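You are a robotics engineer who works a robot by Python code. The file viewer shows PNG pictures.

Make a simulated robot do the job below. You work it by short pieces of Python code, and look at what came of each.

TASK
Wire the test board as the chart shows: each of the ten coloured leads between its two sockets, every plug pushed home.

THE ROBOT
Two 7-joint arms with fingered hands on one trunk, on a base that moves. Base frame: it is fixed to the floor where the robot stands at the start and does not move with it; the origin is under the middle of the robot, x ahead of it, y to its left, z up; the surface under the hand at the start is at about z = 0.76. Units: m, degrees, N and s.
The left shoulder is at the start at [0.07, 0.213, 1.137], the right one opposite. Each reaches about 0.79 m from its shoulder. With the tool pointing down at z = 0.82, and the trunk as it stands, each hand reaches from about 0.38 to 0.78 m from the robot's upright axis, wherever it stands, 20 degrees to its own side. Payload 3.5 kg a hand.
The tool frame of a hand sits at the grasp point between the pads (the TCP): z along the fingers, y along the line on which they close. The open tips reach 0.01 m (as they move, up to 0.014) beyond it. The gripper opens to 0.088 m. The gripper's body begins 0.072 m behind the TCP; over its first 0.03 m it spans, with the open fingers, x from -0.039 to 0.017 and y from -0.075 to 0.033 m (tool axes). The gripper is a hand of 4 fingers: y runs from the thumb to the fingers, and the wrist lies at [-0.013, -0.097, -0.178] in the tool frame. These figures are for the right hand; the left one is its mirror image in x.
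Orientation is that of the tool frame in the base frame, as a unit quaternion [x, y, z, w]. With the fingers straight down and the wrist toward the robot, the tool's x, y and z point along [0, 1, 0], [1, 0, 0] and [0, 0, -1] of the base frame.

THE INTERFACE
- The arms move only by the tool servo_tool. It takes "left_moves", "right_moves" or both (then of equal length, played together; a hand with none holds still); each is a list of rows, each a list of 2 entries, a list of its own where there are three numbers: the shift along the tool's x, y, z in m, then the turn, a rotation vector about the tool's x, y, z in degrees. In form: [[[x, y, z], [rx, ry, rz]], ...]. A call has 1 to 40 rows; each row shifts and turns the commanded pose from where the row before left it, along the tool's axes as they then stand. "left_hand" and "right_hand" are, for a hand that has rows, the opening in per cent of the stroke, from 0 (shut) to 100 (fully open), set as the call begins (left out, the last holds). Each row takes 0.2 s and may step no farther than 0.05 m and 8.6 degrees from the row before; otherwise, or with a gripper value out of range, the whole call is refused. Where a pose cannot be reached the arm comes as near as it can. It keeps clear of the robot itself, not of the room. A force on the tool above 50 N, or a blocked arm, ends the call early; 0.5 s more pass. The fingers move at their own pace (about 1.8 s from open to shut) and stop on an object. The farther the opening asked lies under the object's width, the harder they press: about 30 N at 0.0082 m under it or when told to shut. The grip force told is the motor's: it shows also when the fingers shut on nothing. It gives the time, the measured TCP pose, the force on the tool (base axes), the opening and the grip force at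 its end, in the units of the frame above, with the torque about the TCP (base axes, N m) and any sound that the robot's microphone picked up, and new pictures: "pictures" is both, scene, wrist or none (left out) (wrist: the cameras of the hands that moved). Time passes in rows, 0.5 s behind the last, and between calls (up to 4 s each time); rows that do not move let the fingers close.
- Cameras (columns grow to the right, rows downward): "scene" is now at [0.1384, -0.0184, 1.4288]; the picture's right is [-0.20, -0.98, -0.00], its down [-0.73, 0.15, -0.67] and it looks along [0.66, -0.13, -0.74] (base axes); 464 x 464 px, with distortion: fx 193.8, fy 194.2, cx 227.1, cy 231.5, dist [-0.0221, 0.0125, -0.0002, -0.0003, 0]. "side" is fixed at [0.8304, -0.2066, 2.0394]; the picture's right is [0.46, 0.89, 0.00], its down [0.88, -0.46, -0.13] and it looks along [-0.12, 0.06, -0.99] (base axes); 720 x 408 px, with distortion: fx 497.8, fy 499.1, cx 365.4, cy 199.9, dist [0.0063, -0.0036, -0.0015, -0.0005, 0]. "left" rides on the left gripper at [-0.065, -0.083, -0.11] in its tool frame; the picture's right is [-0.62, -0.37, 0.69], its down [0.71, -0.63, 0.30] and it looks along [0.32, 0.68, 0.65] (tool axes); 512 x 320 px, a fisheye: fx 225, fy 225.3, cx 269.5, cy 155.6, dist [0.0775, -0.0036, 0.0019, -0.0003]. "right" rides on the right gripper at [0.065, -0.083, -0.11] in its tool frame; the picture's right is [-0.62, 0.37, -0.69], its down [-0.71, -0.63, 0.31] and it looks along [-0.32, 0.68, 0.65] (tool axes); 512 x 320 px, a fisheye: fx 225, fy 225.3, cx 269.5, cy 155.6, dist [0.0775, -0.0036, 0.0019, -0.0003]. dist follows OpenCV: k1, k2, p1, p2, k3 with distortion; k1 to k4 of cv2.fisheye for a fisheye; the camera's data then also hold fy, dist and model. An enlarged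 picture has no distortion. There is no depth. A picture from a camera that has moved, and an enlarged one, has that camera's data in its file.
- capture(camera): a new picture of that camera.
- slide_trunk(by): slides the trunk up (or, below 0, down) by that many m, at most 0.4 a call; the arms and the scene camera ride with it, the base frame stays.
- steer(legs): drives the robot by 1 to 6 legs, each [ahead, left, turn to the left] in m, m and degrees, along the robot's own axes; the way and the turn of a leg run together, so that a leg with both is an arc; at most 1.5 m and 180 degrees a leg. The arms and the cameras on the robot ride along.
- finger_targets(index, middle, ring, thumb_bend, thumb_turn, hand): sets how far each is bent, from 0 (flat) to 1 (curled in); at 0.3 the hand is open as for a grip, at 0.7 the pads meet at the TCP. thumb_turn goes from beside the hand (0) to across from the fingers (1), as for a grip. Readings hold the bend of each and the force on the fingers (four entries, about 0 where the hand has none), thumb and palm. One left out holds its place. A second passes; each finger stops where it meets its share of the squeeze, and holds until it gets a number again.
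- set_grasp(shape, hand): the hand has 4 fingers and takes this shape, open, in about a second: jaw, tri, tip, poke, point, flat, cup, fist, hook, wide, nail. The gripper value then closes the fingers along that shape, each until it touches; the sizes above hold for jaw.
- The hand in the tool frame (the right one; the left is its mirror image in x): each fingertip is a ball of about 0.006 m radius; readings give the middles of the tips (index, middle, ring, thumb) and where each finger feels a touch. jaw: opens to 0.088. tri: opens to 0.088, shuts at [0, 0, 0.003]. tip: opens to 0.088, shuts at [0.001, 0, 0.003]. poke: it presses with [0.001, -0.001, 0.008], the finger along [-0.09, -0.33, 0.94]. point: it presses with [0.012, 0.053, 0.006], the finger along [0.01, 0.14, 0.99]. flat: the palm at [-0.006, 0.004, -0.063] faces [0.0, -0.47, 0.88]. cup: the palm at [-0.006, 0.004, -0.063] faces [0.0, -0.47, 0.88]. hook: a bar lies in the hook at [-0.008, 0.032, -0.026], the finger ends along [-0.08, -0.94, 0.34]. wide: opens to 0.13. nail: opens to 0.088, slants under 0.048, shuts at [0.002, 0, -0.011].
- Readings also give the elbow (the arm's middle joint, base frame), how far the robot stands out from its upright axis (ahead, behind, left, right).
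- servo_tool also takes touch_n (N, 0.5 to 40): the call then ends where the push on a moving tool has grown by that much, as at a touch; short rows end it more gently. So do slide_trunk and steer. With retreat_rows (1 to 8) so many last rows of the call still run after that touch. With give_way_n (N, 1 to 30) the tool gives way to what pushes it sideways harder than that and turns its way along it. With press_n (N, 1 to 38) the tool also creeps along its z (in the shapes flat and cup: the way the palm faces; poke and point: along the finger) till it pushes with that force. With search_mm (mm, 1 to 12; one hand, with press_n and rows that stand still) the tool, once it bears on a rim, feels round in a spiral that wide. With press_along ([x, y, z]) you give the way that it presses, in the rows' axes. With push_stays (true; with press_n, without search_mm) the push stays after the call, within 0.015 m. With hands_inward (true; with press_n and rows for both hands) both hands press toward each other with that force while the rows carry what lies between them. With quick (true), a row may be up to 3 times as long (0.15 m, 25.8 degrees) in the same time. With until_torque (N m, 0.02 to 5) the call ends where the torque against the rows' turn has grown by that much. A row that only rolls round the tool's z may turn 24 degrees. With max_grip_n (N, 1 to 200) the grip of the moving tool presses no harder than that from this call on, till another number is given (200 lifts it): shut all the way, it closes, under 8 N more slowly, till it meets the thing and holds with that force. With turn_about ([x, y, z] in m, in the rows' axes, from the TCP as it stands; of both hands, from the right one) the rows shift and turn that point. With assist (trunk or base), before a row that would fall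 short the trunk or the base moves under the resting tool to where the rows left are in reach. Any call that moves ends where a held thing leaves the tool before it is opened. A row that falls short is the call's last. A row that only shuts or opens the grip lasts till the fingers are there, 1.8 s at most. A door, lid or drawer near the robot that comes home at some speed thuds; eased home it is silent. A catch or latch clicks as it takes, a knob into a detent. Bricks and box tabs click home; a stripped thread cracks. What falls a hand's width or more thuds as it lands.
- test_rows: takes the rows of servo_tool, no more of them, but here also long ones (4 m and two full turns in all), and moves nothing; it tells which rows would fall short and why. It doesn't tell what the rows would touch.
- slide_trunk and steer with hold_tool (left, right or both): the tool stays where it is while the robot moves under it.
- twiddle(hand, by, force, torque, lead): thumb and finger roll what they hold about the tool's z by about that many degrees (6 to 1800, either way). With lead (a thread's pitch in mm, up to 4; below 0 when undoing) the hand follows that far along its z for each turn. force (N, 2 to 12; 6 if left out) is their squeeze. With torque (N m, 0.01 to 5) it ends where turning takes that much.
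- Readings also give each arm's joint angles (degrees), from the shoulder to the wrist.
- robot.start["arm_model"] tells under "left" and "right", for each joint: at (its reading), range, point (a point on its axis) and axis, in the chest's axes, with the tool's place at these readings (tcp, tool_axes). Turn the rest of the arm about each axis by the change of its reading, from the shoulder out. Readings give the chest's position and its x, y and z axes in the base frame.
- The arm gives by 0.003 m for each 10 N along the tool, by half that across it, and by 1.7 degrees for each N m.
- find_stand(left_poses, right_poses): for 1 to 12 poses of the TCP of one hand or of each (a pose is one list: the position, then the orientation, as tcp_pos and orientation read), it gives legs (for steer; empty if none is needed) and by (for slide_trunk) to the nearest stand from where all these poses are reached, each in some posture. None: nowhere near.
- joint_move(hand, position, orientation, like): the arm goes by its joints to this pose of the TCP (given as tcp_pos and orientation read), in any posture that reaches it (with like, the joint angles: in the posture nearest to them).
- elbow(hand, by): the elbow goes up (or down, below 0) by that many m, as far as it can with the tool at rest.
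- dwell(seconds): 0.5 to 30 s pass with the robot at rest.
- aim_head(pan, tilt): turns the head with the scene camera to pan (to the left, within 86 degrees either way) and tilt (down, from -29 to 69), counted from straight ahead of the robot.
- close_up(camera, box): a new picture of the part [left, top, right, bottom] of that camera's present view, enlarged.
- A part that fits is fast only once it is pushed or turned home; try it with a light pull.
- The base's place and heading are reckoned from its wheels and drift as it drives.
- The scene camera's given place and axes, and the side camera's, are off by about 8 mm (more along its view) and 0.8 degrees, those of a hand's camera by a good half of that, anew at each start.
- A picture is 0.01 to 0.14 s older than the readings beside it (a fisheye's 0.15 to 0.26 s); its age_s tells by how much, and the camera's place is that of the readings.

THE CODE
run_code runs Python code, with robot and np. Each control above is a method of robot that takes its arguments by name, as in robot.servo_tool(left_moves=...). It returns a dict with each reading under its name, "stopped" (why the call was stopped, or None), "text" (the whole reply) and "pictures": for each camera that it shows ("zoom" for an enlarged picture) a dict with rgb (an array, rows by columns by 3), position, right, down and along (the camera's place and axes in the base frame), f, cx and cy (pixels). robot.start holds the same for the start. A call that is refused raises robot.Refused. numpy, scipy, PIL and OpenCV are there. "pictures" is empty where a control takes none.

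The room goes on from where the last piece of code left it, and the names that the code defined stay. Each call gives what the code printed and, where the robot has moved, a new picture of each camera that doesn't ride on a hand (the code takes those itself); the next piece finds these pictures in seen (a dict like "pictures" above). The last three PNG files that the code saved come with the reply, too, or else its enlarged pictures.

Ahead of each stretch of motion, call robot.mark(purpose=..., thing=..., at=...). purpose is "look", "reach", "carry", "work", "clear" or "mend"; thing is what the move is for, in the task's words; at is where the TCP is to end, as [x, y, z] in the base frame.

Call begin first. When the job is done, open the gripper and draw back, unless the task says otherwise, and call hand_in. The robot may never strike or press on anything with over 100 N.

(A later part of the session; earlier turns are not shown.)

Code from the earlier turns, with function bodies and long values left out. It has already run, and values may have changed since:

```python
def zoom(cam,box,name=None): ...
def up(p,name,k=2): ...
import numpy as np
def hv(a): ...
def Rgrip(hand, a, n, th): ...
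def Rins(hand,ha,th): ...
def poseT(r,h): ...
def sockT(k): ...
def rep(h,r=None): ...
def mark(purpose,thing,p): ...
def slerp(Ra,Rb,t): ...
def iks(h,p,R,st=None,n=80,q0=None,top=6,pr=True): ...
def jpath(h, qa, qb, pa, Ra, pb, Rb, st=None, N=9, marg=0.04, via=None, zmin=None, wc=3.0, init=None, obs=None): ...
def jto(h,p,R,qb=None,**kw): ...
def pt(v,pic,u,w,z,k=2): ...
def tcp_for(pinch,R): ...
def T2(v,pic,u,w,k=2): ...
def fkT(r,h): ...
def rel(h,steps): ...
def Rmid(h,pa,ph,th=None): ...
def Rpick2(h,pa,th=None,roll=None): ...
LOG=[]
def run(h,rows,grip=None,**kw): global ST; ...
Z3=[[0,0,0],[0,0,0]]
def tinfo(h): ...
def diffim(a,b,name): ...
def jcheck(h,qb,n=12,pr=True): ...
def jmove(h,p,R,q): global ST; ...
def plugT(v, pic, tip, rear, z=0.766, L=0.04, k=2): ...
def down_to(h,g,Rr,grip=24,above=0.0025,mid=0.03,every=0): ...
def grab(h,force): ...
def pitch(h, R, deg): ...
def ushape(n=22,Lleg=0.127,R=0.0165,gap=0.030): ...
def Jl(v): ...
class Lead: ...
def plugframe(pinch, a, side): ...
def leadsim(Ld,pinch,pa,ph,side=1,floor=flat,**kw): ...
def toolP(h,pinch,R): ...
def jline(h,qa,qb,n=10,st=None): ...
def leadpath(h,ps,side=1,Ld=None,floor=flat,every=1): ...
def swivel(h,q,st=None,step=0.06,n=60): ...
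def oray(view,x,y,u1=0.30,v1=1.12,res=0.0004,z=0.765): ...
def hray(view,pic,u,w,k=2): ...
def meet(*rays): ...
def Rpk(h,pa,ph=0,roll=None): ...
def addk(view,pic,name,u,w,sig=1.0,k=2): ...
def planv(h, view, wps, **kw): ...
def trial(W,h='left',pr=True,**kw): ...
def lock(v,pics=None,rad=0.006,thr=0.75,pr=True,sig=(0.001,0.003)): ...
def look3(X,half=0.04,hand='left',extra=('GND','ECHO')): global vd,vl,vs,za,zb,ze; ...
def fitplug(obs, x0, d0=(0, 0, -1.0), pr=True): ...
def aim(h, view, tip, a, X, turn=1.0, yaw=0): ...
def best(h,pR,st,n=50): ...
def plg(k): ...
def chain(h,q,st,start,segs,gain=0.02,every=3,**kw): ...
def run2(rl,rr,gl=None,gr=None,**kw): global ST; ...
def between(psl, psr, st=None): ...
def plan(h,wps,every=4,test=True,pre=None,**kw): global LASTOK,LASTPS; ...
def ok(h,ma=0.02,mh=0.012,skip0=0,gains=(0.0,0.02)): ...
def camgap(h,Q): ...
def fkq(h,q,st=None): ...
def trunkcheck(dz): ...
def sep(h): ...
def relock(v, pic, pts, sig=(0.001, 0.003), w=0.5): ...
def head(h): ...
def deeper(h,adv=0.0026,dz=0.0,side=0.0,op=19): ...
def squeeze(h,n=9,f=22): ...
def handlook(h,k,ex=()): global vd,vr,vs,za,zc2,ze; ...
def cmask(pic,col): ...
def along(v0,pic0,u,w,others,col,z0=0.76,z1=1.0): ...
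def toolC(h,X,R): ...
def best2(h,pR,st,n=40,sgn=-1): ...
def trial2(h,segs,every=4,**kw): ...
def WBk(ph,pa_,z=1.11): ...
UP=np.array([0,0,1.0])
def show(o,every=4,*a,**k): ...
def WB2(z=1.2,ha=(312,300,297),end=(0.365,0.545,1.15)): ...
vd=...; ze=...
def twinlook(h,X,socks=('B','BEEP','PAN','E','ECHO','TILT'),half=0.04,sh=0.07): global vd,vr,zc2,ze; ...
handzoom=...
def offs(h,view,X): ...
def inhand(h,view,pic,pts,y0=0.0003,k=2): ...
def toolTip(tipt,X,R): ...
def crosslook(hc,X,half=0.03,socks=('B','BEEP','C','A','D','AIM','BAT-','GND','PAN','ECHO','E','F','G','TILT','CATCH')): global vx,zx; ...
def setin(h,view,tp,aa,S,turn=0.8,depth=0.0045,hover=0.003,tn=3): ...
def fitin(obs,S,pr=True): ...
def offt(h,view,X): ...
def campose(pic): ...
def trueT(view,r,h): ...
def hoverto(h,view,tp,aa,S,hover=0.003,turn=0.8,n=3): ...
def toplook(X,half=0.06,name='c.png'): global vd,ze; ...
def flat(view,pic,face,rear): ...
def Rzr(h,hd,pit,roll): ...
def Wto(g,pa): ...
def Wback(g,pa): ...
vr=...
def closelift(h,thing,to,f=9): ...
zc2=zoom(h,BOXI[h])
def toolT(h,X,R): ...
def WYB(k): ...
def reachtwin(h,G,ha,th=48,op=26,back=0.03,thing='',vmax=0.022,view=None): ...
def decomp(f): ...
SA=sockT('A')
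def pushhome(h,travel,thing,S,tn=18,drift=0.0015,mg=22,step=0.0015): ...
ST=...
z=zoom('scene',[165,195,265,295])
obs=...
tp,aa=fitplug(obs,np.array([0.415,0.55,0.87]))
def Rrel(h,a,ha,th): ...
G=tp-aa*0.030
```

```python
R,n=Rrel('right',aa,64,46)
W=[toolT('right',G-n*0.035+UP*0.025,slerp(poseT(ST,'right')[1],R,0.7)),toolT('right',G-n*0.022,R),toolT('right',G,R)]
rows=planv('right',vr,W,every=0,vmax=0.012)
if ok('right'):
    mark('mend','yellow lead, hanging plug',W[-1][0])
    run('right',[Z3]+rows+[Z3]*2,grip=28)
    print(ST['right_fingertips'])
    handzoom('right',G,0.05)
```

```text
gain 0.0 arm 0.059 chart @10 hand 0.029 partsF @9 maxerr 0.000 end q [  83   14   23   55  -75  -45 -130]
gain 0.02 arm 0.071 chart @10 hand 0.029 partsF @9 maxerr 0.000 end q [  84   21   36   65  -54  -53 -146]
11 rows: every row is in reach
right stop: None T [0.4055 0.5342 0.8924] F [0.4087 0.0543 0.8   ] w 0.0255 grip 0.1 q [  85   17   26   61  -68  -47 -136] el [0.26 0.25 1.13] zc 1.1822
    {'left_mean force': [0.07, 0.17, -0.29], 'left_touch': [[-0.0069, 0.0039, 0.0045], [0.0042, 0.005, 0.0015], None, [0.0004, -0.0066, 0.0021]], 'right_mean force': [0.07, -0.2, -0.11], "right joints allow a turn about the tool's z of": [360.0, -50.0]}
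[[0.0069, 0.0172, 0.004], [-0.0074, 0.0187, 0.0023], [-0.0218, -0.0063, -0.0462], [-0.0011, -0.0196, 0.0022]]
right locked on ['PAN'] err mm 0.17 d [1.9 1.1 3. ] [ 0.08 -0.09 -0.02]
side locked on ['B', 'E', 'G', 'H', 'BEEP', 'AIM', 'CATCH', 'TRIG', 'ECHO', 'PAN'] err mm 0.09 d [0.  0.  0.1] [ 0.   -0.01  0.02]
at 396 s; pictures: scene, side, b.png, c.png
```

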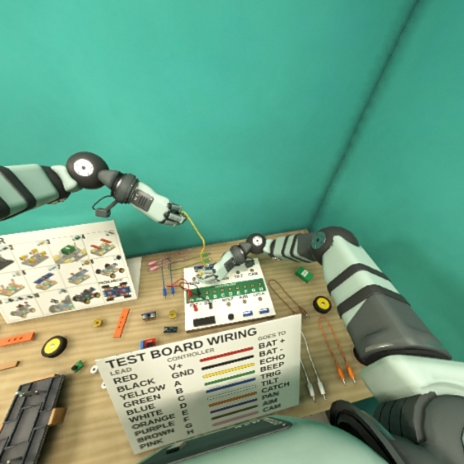

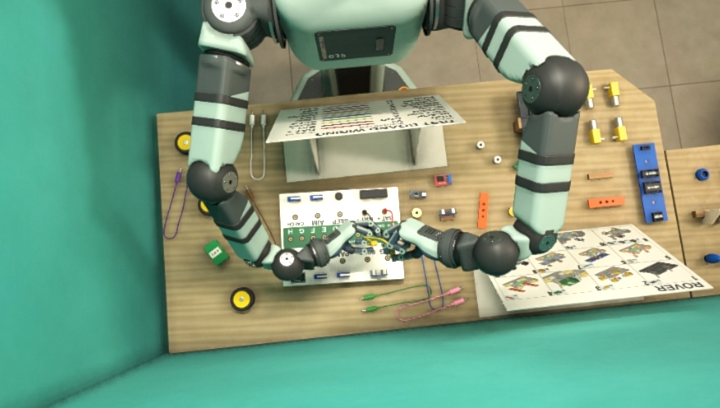

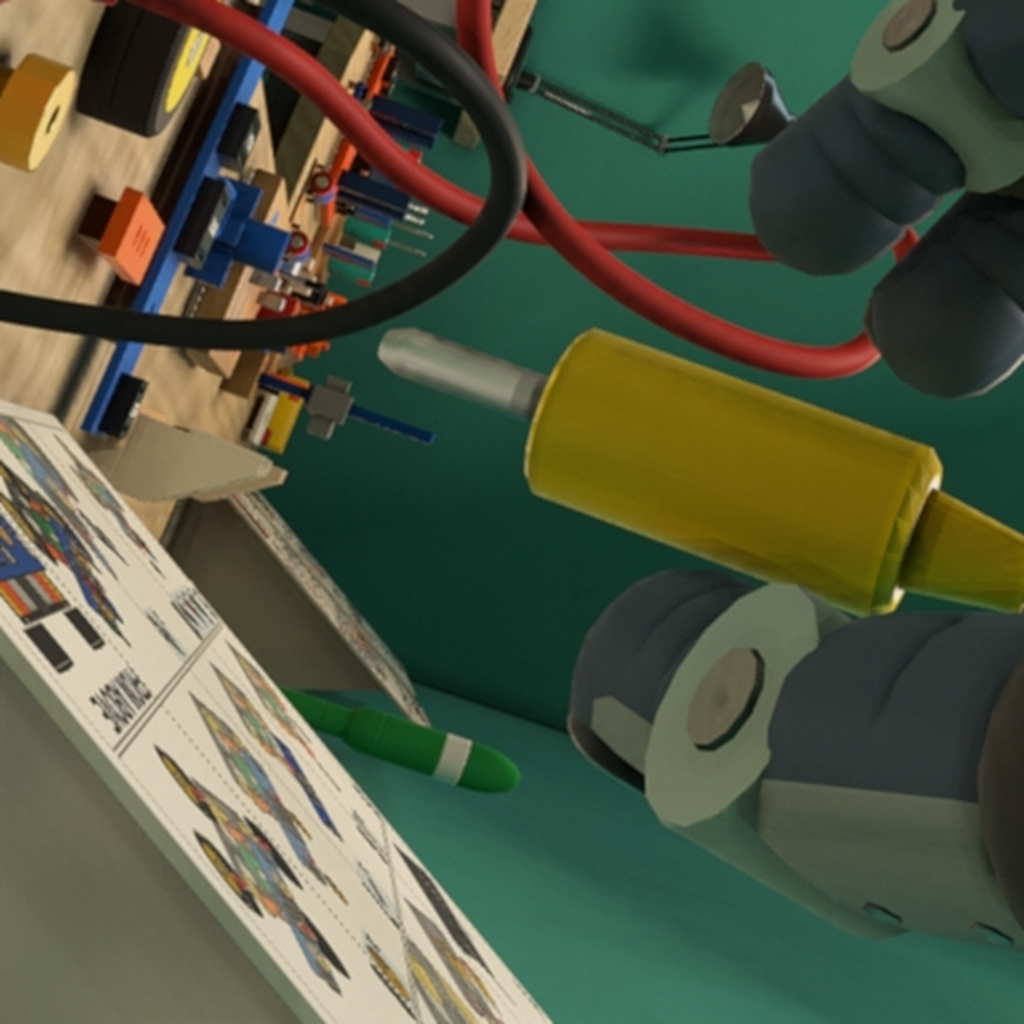

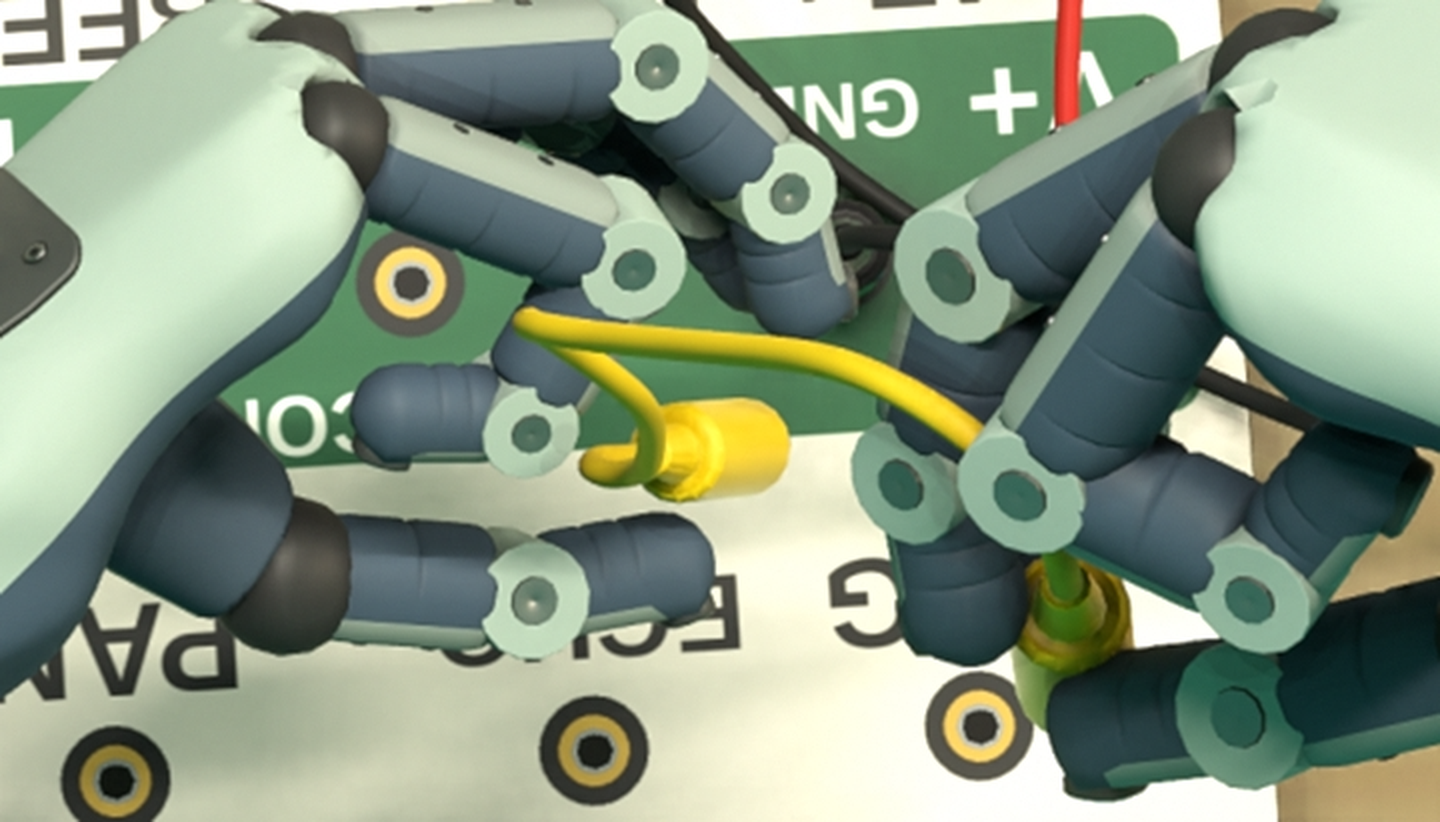

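```python
run('right',[Z3]*6,grip=0,max_grip_n=9)
tinfo('right')
handzoom('right',G,0.05)
```

```text
right stop: None T [0.4055 0.534  0.8924] F [-0.2964  0.2053  0.9   ] w 0.0045 grip 9.4 q [  85   17   26   61  -68  -47 -136] el [0.26 0.25 1.13] zc 1.1822
    {'left_mean force': [-0.02, 0.03, -0.1], 'left_touch': [[-0.0075, 0.0045, 0.0039], [0.0041, 0.0054, 0.0018], None, [-0.0009, -0.0057, 0.0024]], 'right_mean force': [-0.16, 0.01, 0.08], 'right_touch': [[0.0047, 0.0021, 0.0046], [-0.0052, 0.002, 0.0026], None, [-0.0012, -0.0093, 0.0032]], "right joints allow a turn about the tool's z of": [360.0, -50.0]}
  pinch [0.407  0.5373 0.8906] ff [4.2, 4.0, 0.0, 0.0, 8.8, 0.0] tips [0.0076, 0.005, 0.0041] [-0.0012, -0.0129, 0.0016] touch [[0.0047, 0.0021, 0.0046], [-0.0052, 0.002, 0.0026], None, [-0.0012, -0.0093, 0.0032]] depth [0.0057, -0.0039, None, 0.0022]
right locked on ['PAN'] err mm 0.17 d [1.9 1.1 2.9] [ 0.08 -0.09 -0.02]
side locked on ['B', 'E', 'G', 'H', 'BEEP', 'AIM', 'CATCH', 'TRIG', 'PAN', 'ECHO'] err mm 0.13 d [-0.  -0.  -0.2] [ 0.   -0.    0.03]
at 398 s; pictures: scene, side, b.png, c.png
```

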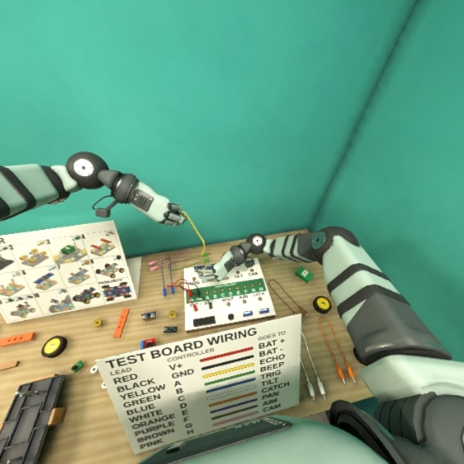

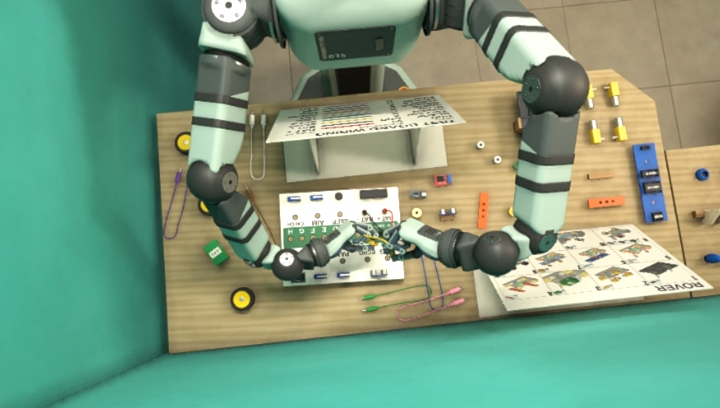

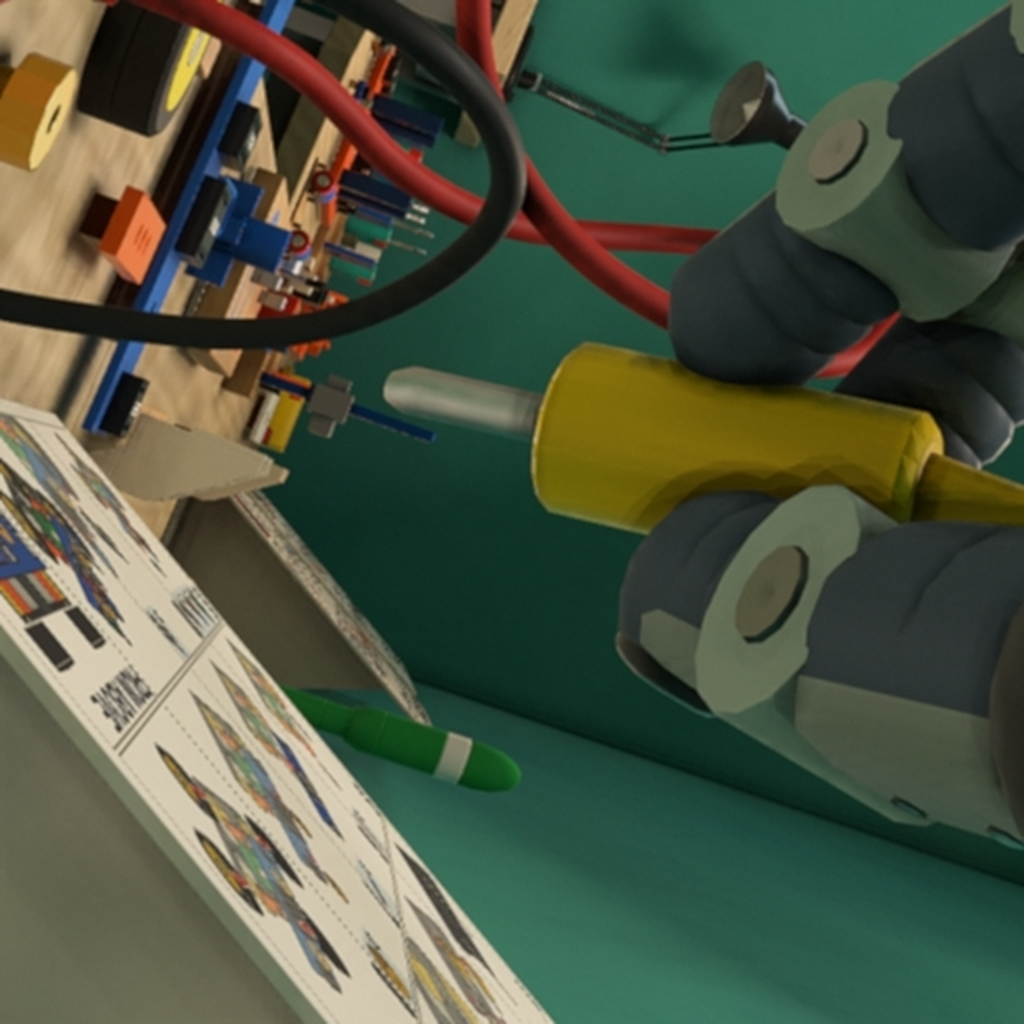

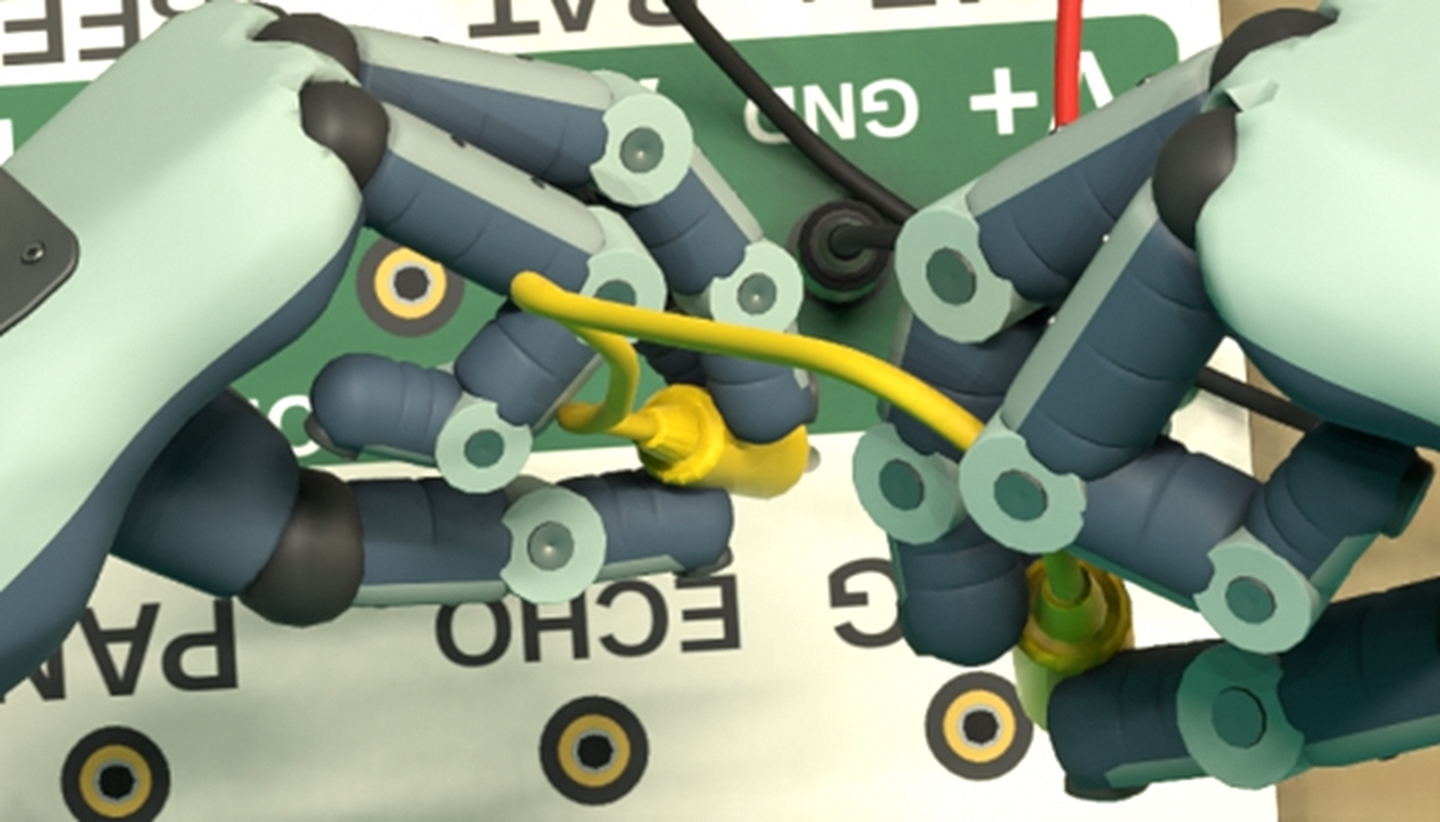

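```python
obs=[(vr,zc2,'tip',385,389),(vr,zc2,'face',562,425),(vr,zc2,'rear',920,497),(vd,ze,'rear',684,437),(vd,ze,'face',768,456),(vd,ze,'boot',642,431)]
tp,aa=fitplug(obs,tp)
pt_,Rt=trueT(vr,ST,'right')
tipR=Rt.T@(tp-pt_); aR=Rt.T@aa
print('in tool',tipR,aR,'th',np.degrees(np.arccos(aR[2])))
def Rplug(a_t,ha,a=None):
    # tool orientation that puts the in-hand plug axis a_t along a (default down), fingers heading ha
    a=-UP if a is None else a
    z=np.array([0,0,1.]); e=z-a_t*(z@a_t); e/=np.linalg.norm(e)
    n=hv(ha)-a*(hv(ha)@a); n/=np.linalg.norm(n)
    return np.stack([a,n,np.cross(a,n)],1)@np.stack([a_t,e,np.cross(a_t,e)],1).T
for ha in (62,68):
    RR=Rplug(aR,ha)
    Wr=[toolTip(tipR,np.array([0.392,0.533,0.855]),slerp(Rt,RR,0.6)),toolTip(tipR,SA+UP*0.035,RR),toolTip(tipR,SA+UP*0.011,RR)]
    rr=planv('right',vr,Wr,every=0,vmax=0.008); psr=list(LASTPS); okr=ok('right',mh=0.005)
RL=Rins('left',302,46)
Wl=[toolT('left',np.array([0.468,0.575,1.0]),RL),toolT('left',np.array([0.478,0.575,0.888]),RL)]
rl=plan('left',Wl,every=0,vmax=0.022); psl=list(LASTPS); okl=ok('left')
print(okr,okl,len(rl),len(rr)); between(psl,psr)
```

```text
plug tip [0.412  0.5484 0.8668] dir [ 0.091  0.434 -0.896] tilt 26.3 heading 78 max res mm 0.86
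in tool [ 0.0191 -0.0054  0.0241] [ 0.6245 -0.0802  0.7769] th 39.01997991206855
gain 0.0 arm 0.069 chart @0 hand 0.017 plugs @11 maxerr 0.000 end q [  99    5    9   77  -51  -33 -135]
gain 0.02 arm 0.070 chart @0 hand 0.017 plugs @11 maxerr 0.000 end q [  98   10   18   80  -39  -37 -143]
12 rows: every row is in reach
gain 0.0 arm 0.068 chart @0 hand 0.016 plugs @11 maxerr 0.000 end q [  96    5   10   71  -53  -41 -135]
gain 0.02 arm 0.070 chart @0 hand 0.016 plugs @11 maxerr 0.000 end q [  96    9   18   74  -41  -44 -143]
12 rows: every row is in reach
gain 0.0 arm 0.038 rover @12 hand 0.025 rover @12 maxerr 0.000 end q [  90   12   18   45  -62  -53 -123]
gain 0.02 arm 0.038 rover @12 hand 0.025 rover @12 maxerr 0.000 end q [  93   16   27   54  -44  -56 -138]
13 rows: every row is in reach
True True 13 12
arms apart 0.074 @12
at 398 s; pictures: scene, side
```

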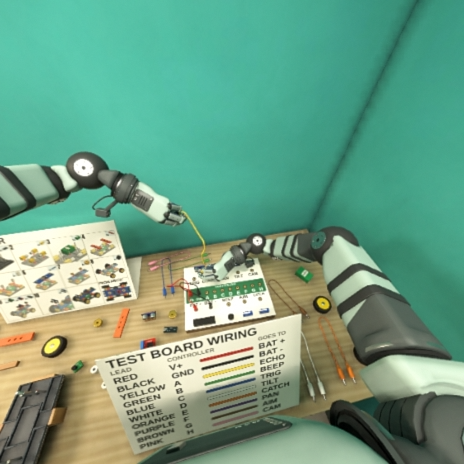

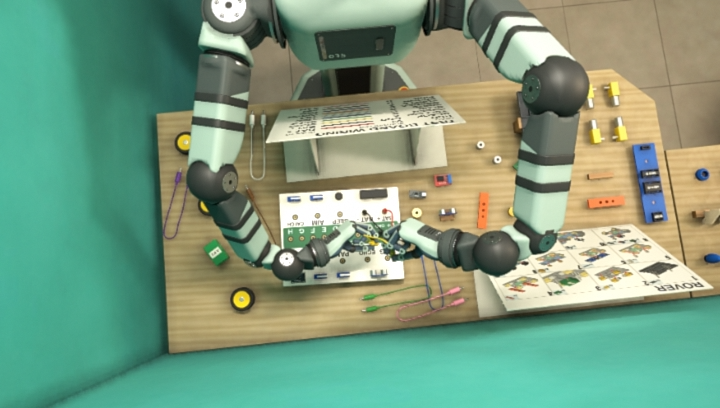

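```python
mark('carry','yellow lead, plug to socket A',psr[-1][0])
run2(rl+[Z3]*2,[Z3]+rr+[Z3]*2)
tinfo('right');tinfo('left')
handzoom('right',SA+UP*0.03,0.04)
crosslook('left',SA+UP*0.025,0.035)
```

```text
left stop: None T [0.477  0.5778 0.8889] F [ 0.9647 -0.2634 -0.4   ] w 0.0038 grip 6.9 q [  92   11   15   48  -64  -50 -123] el [0.27 0.8  1.16] zc 1.1822
    {'left_mean force': [0.16, 0.22, 0.22], 'left_touch': [[-0.0071, 0.0038, 0.004], [0.0041, 0.0049, 0.0028], None, [0.0004, -0.0064, 0.0028]], 'right_mean force': [-0.29, 0.05, -0.07], 'right_touch': [[0.0047, 0.0015, 0.0051], [-0.0061, 0.0032, 0.0014], None, [-0.0003, -0.0077, 0.0032]], "left joints allow a turn about the tool's z of": [60.0, -360.0], "right joints allow a turn about the tool's z of": [170.0, -50.0]}
right stop: None T [0.3795 0.5283 0.8401] F [ 0.277  -0.4281  0.2   ] w 0.0038 grip 9.4 q [  98    4    9   73  -54  -39 -135] el [0.28 0.3  1.19] zc 1.1822
    {'left_mean force': [0.16, 0.22, 0.22], 'left_touch': [[-0.0071, 0.0038, 0.004], [0.0041, 0.0049, 0.0028], None, [0.0004, -0.0064, 0.0028]], 'right_mean force': [-0.29, 0.05, -0.07], 'right_touch': [[0.0047, 0.0015, 0.0051], [-0.0061, 0.0032, 0.0014], None, [-0.0003, -0.0077, 0.0032]], "left joints allow a turn about the tool's z of": [60.0, -360.0], "right joints allow a turn about the tool's z of": [170.0, -50.0]}
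  pinch [0.3808 0.5305 0.837 ] ff [4.5, 4.1, 0.1, 0.0, 9.0, 0.0] tips [0.0076, 0.005, 0.0041] [0.0001, -0.0117, 0.0019] touch [[0.0047, 0.0015, 0.0051], [-0.0061, 0.0032, 0.0014], None, [-0.0003, -0.0077, 0.0032]] depth [0.0068, -0.003, None, 0.0029]
  pinch [0.4788 0.5755 0.8861] ff [4.4, 3.4, 0.0, 0.0, 7.1, 0.0] tips [-0.0082, 0.008, 0.0036] [0.0019, -0.0092, 0.0014] touch [[-0.0071, 0.0038, 0.004], [0.0041, 0.0049, 0.0028], None, [0.0004, -0.0064, 0.0028]] depth [0.0079, -0.001, None, 0.0016]
right locked on ['C', 'PAN', 'D', 'E', 'BEEP', 'AIM', 'TRIG', 'ECHO'] err mm 0.05 d [1.1 0.8 2.1] [ 0.01  0.12 -0.08]
side locked on ['F', 'G', 'BEEP', 'AIM', 'CATCH', 'ECHO', 'PAN'] err mm 0.06 d [0.  0.  0.1] [-0.   -0.01  0.01]
left locked on ['B', 'E', 'C', 'D', 'F', 'G', 'H', 'A'] err mm 0.04 d [-0.3 -0.2 -0.4] [-0.09  0.03 -0.16]
at 401 s; pictures: scene, side, b.png, c.png, a.png
```

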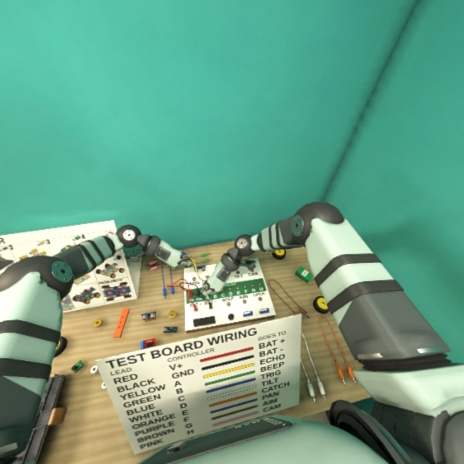

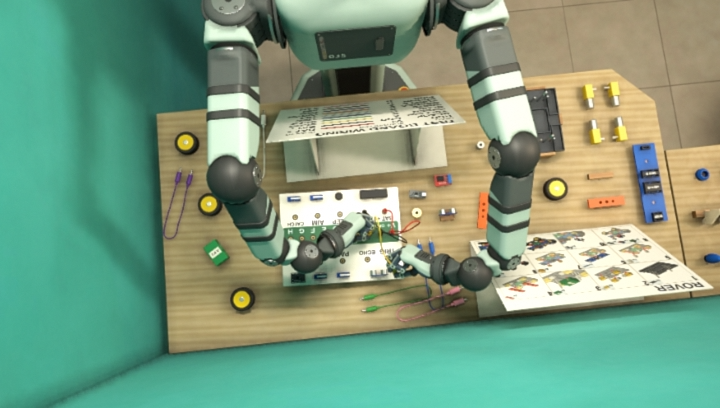

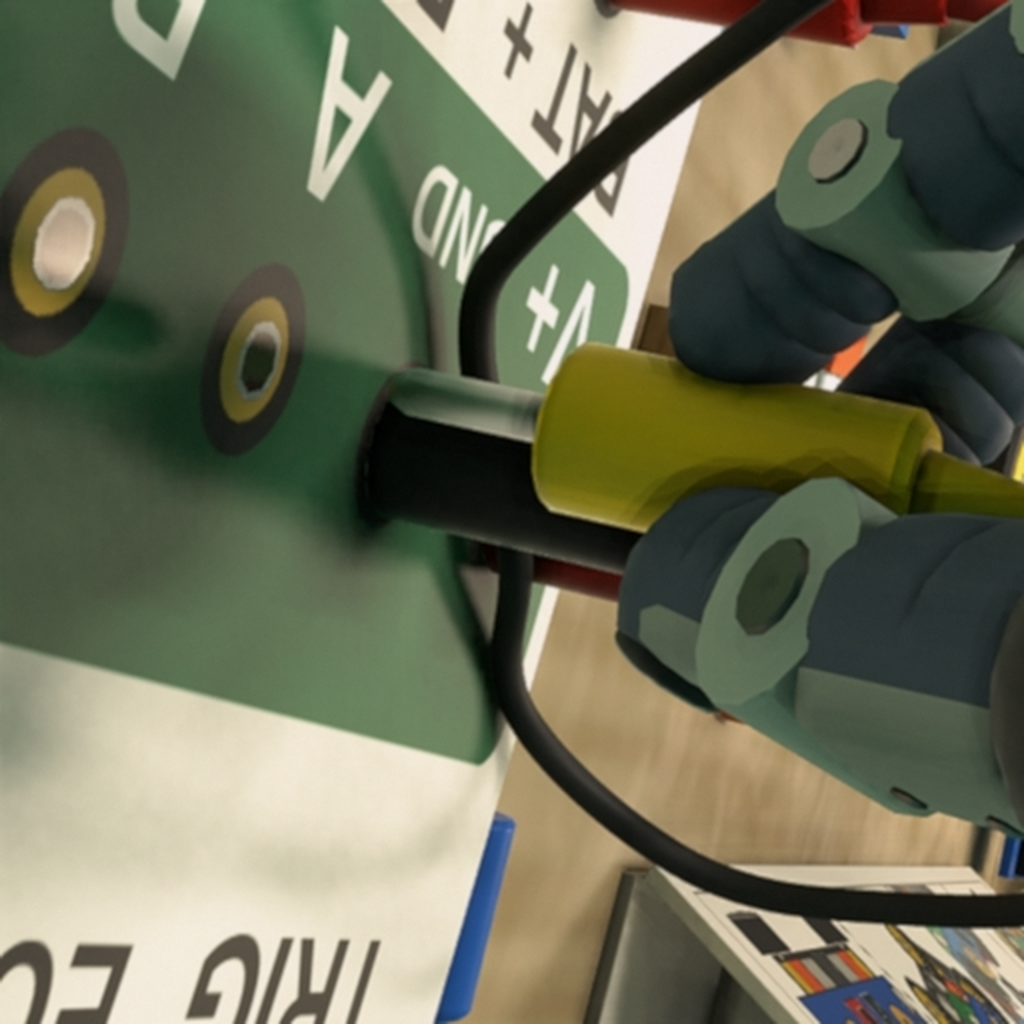

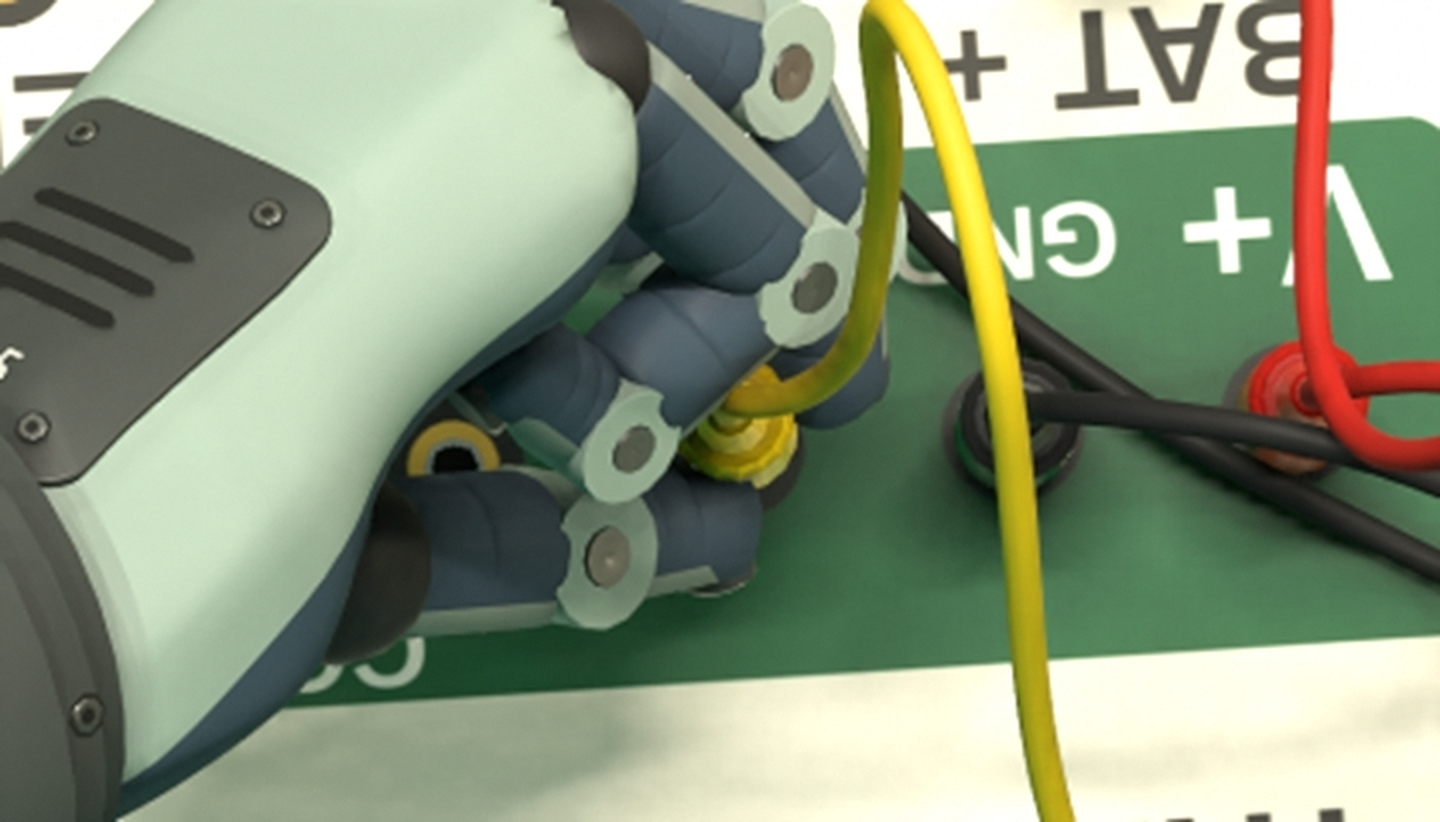

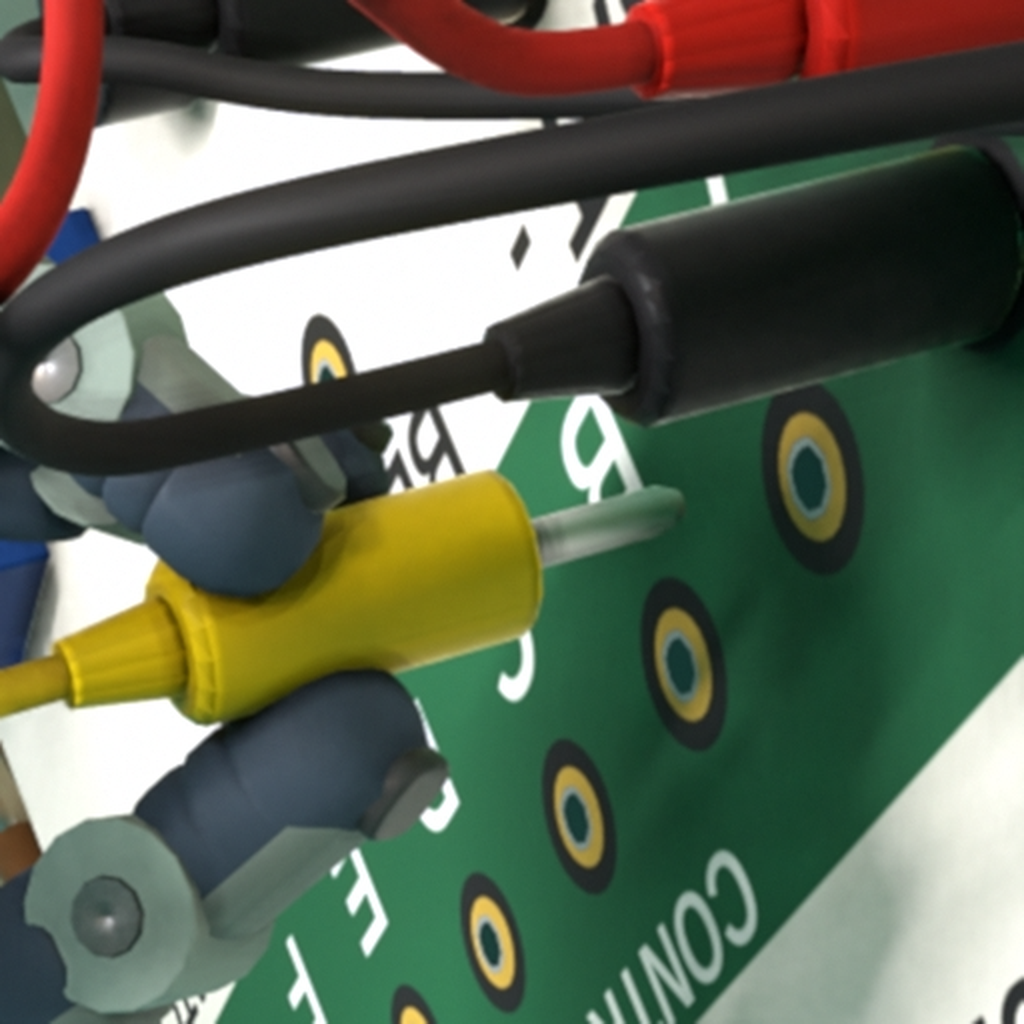

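```python
obs=[(vr,zc2,'tip',385,389),(vr,zc2,'face',562,425),(vr,zc2,'rear',920,494),(vx,zx,'tip',686,503),(vx,zx,'face',510,552),(vx,zx,'rear',188,637),(vx,zx,'boot',66,672),(vd,ze,'rear',738,422)]
tp,aa=fitplug(obs,SA+UP*0.01)
print((tp-SA)*1000)
rows=hoverto('right',vr,tp,aa,SA,hover=0.003,turn=0.8,n=3)
if np.linalg.norm((tp-SA)[:2])<0.006:
    run('right',rows+[Z3]*2)
    tinfo('right')
    handzoom('right',SA+UP*0.03,0.04)
    crosslook('left',SA+UP*0.025,0.035)
```

```text
plug tip [0.3823 0.5294 0.8085] dir [ 0.002  0.016 -1.   ] tilt 0.9 heading 84 max res mm 0.81
[-0.0036  0.4874 10.9704]
move [ 0.  -0.1 -8. ]
right stop: None T [0.3775 0.5284 0.8301] F [-0.1491 -0.1666  0.3   ] w 0.0038 grip 8.9 q [  96    4    9   72  -53  -40 -135] el [0.28 0.3  1.19] zc 1.1822
    {'left_mean force': [0.17, -0.3, -0.29], 'left_touch': [[-0.0067, 0.0043, 0.0041], [0.0032, 0.0048, 0.0014], None, [0.0004, -0.0065, 0.0014]], 'right_mean force': [-0.22, -0.59, 0.07], 'right_touch': [[0.0054, 0.0018, 0.0053], [-0.006, 0.0033, 0.002], None, [-0.0007, -0.008, 0.0028]], "right joints allow a turn about the tool's z of": [170.0, -50.0]}
  pinch [0.3787 0.5305 0.8269] ff [4.5, 4.1, 0.0, 0.0, 9.0, 0.0] tips [0.0076, 0.005, 0.0041] [0.0001, -0.0117, 0.0019] touch [[0.0054, 0.0018, 0.0053], [-0.006, 0.0033, 0.002], None, [-0.0007, -0.008, 0.0028]] depth [0.0073, -0.0024, None, 0.0024]
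right locked on ['PAN', 'C', 'D', 'E', 'BEEP', 'AIM', 'TRIG', 'ECHO', 'B'] err mm 0.09 d [ 2.4 -0.3  0.7] [-0.09  0.13 -0.16]
side locked on ['F', 'G', 'BEEP', 'AIM', 'CATCH', 'ECHO', 'PAN'] err mm 0.06 d [0.  0.  0.1] [-0.   -0.01  0.01]
left locked on ['A', 'C', 'F', 'E', 'G', 'H', 'D', 'B'] err mm 0.05 d [-0.5 -0.6 -0.2] [-0.08  0.04 -0.14]
at 402 s; pictures: scene, side, b.png, c.png, a.png
```

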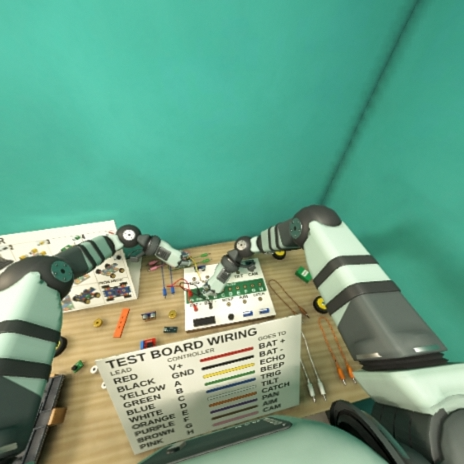

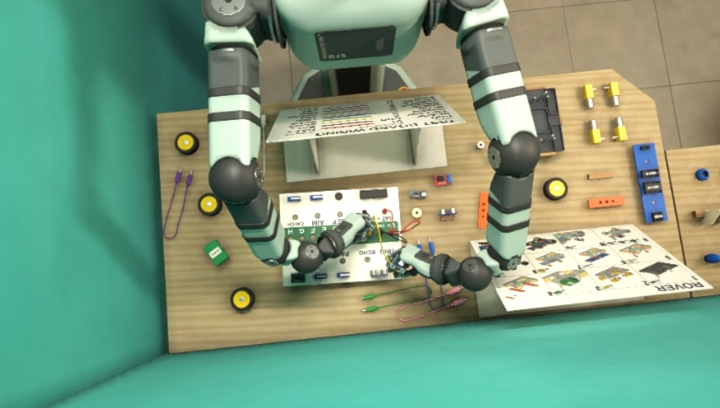

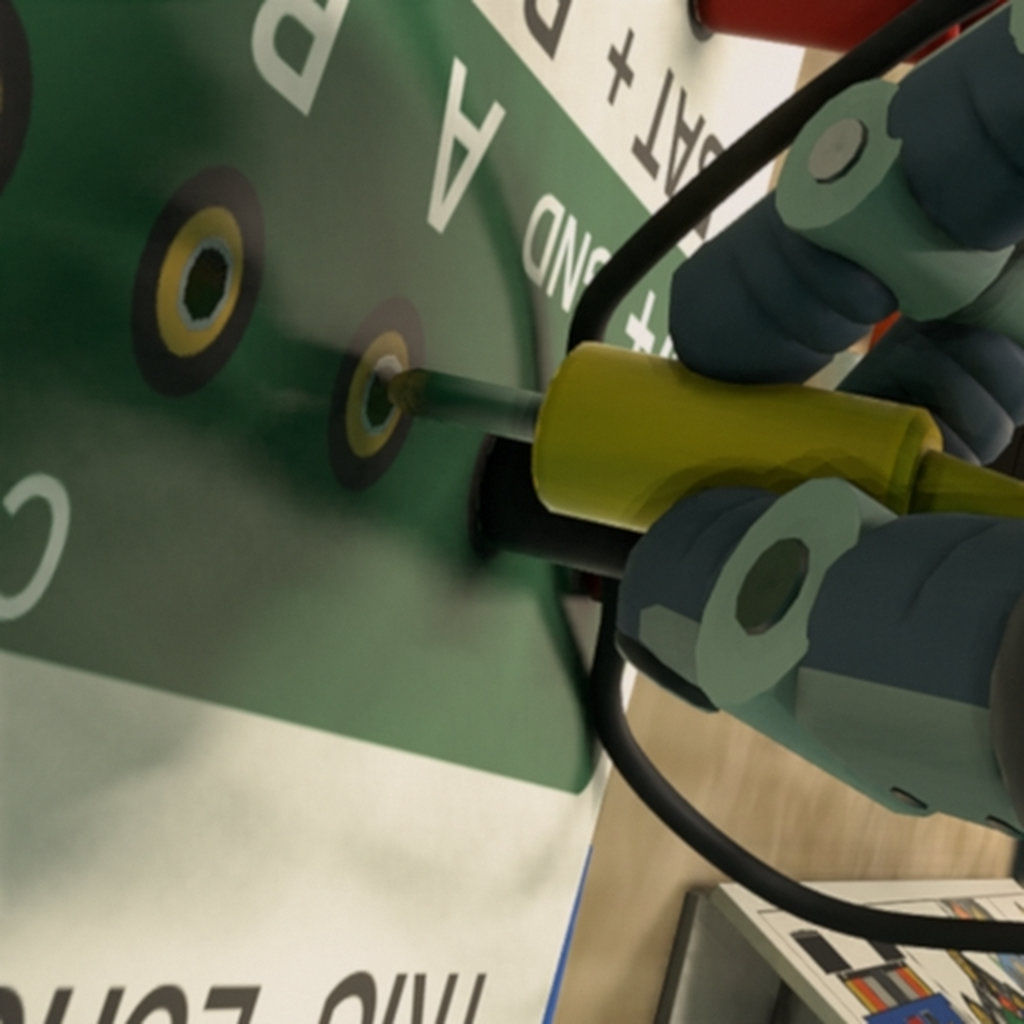

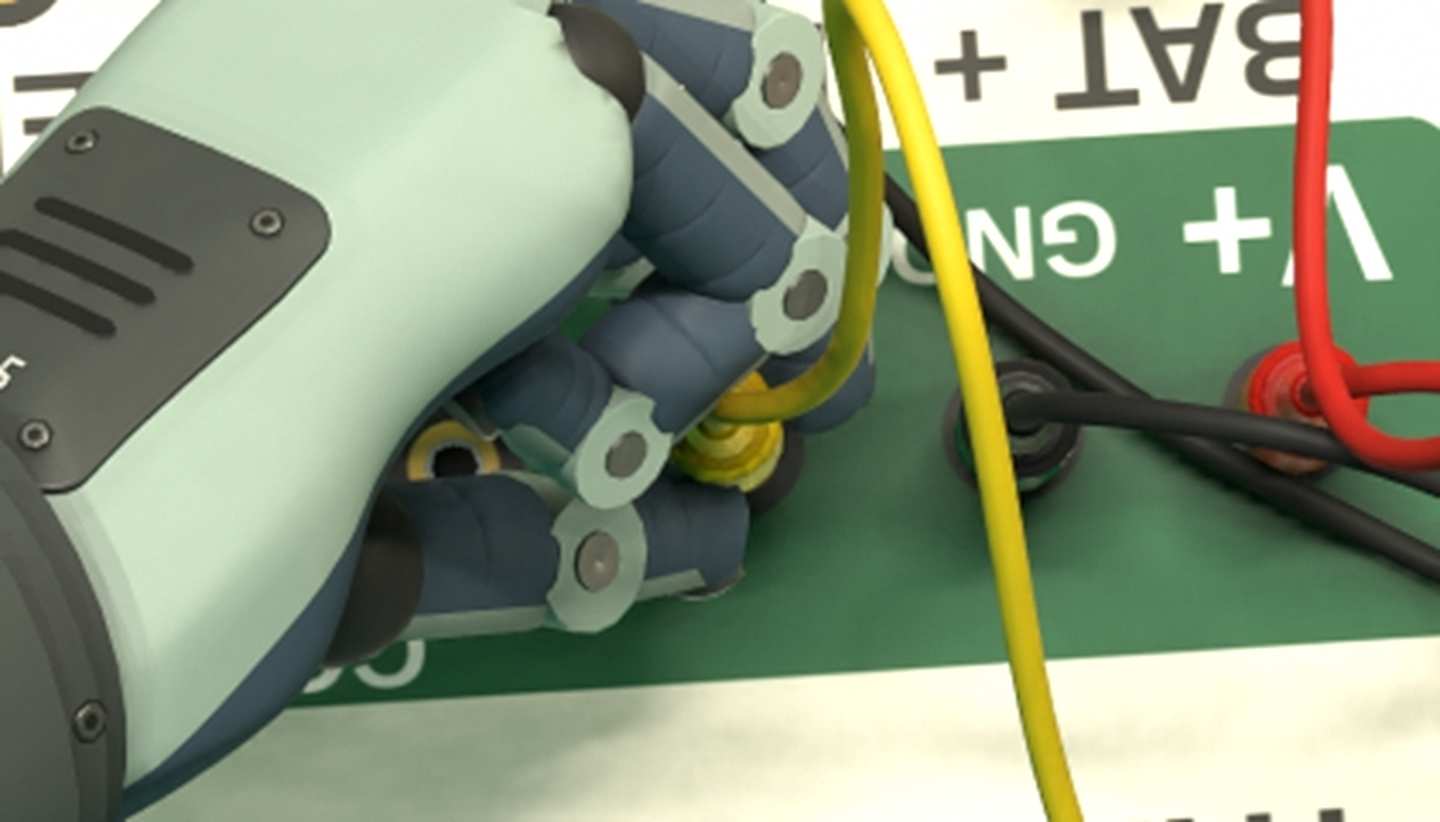

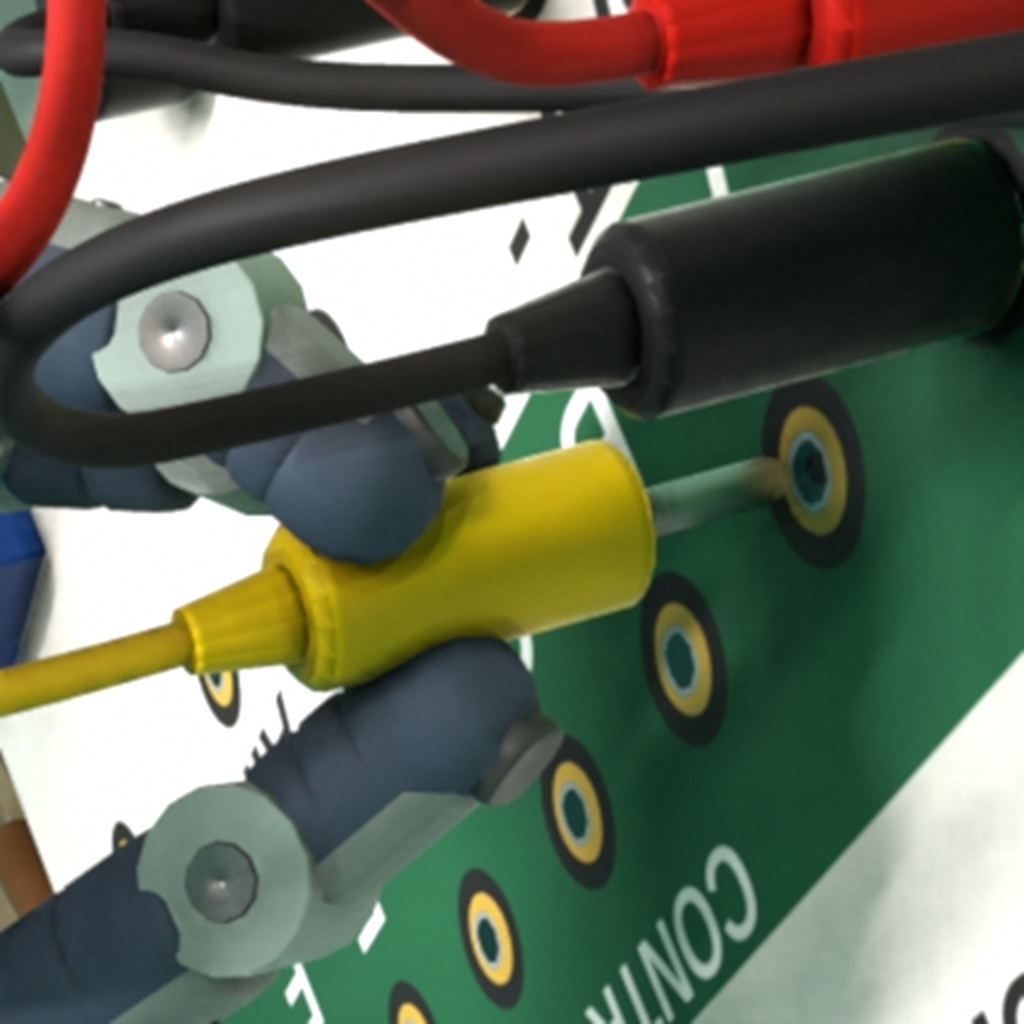

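```python
obs=[(vr,zc2,'tip',385,389),(vr,zc2,'face',562,425),(vr,zc2,'rear',920,494),(vx,zx,'tip',792,474),(vx,zx,'face',622,521),(vx,zx,'rear',305,605),(vx,zx,'boot',185,640),(vd,ze,'rear',726,428)]
tp,aa=fitplug(obs,SA+UP*0.002)
e=SA-tp; print(e*1000)
if np.linalg.norm(e[:2])<0.0016:
    mark('work','yellow plug into socket A',SA+UP*0.023)
    run('right',rel('right',[(e[0],e[1],-0.0003)]+[(0,0,-0.0015)]*7)+[Z3],touch_n=8)
    tinfo('right')
    handzoom('right',SA+UP*0.03,0.04)
    crosslook('left',SA+UP*0.025,0.035)
```

```text
plug tip [0.3819 0.528  0.799 ] dir [-0.003  0.009 -1.   ] tilt 0.6 heading 107 max res mm 0.72
[ 0.3899  0.9733 -1.52  ]
right stop: None T [0.3787 0.5297 0.8215] F [-1.0228 -0.4049  4.5   ] w 0.0038 grip 8.8 q [  95    4    9   70  -53  -40 -135] el [0.28 0.31 1.18] zc 1.1823
    {'left_touch': [[-0.0069, 0.0037, 0.0033], [0.0045, 0.0055, 0.0026], None, [0.0003, -0.0054, 0.0014]], 'right_touch': [[0.0055, 0.0025, 0.0046], [-0.006, 0.0033, 0.0019], None, [-0.0013, -0.0082, 0.0023]], "right joints allow a turn about the tool's z of": [170.0, -50.0]}
  pinch [0.3799 0.5318 0.8183] ff [5.2, 4.8, 0.0, 0.0, 9.7, 0.0] tips [0.0076, 0.005, 0.0041] [-0.0012, -0.0116, 0.0022] touch [[0.0055, 0.0025, 0.0046], [-0.006, 0.0033, 0.0019], None, [-0.0013, -0.0082, 0.0023]] depth [0.0068, -0.0024, None, 0.0017]
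right locked on ['C', 'D', 'E', 'BEEP', 'AIM', 'TRIG', 'ECHO', 'B'] err mm 0.13 d [3.1 1.3 1.1] [-0.05  0.12 -0.14]
side locked on ['F', 'G', 'BEEP', 'AIM', 'CATCH', 'ECHO', 'PAN'] err mm 0.06 d [0.  0.  0.1] [-0.   -0.01  0.01]
left locked on ['D', 'F', 'E', 'G', 'H', 'C'] err mm 0.07 d [-0.2  0.5  0.2] [-0.04  0.05 -0.05]
at 404 s; pictures: scene, side, b.png, c.png, a.png
```

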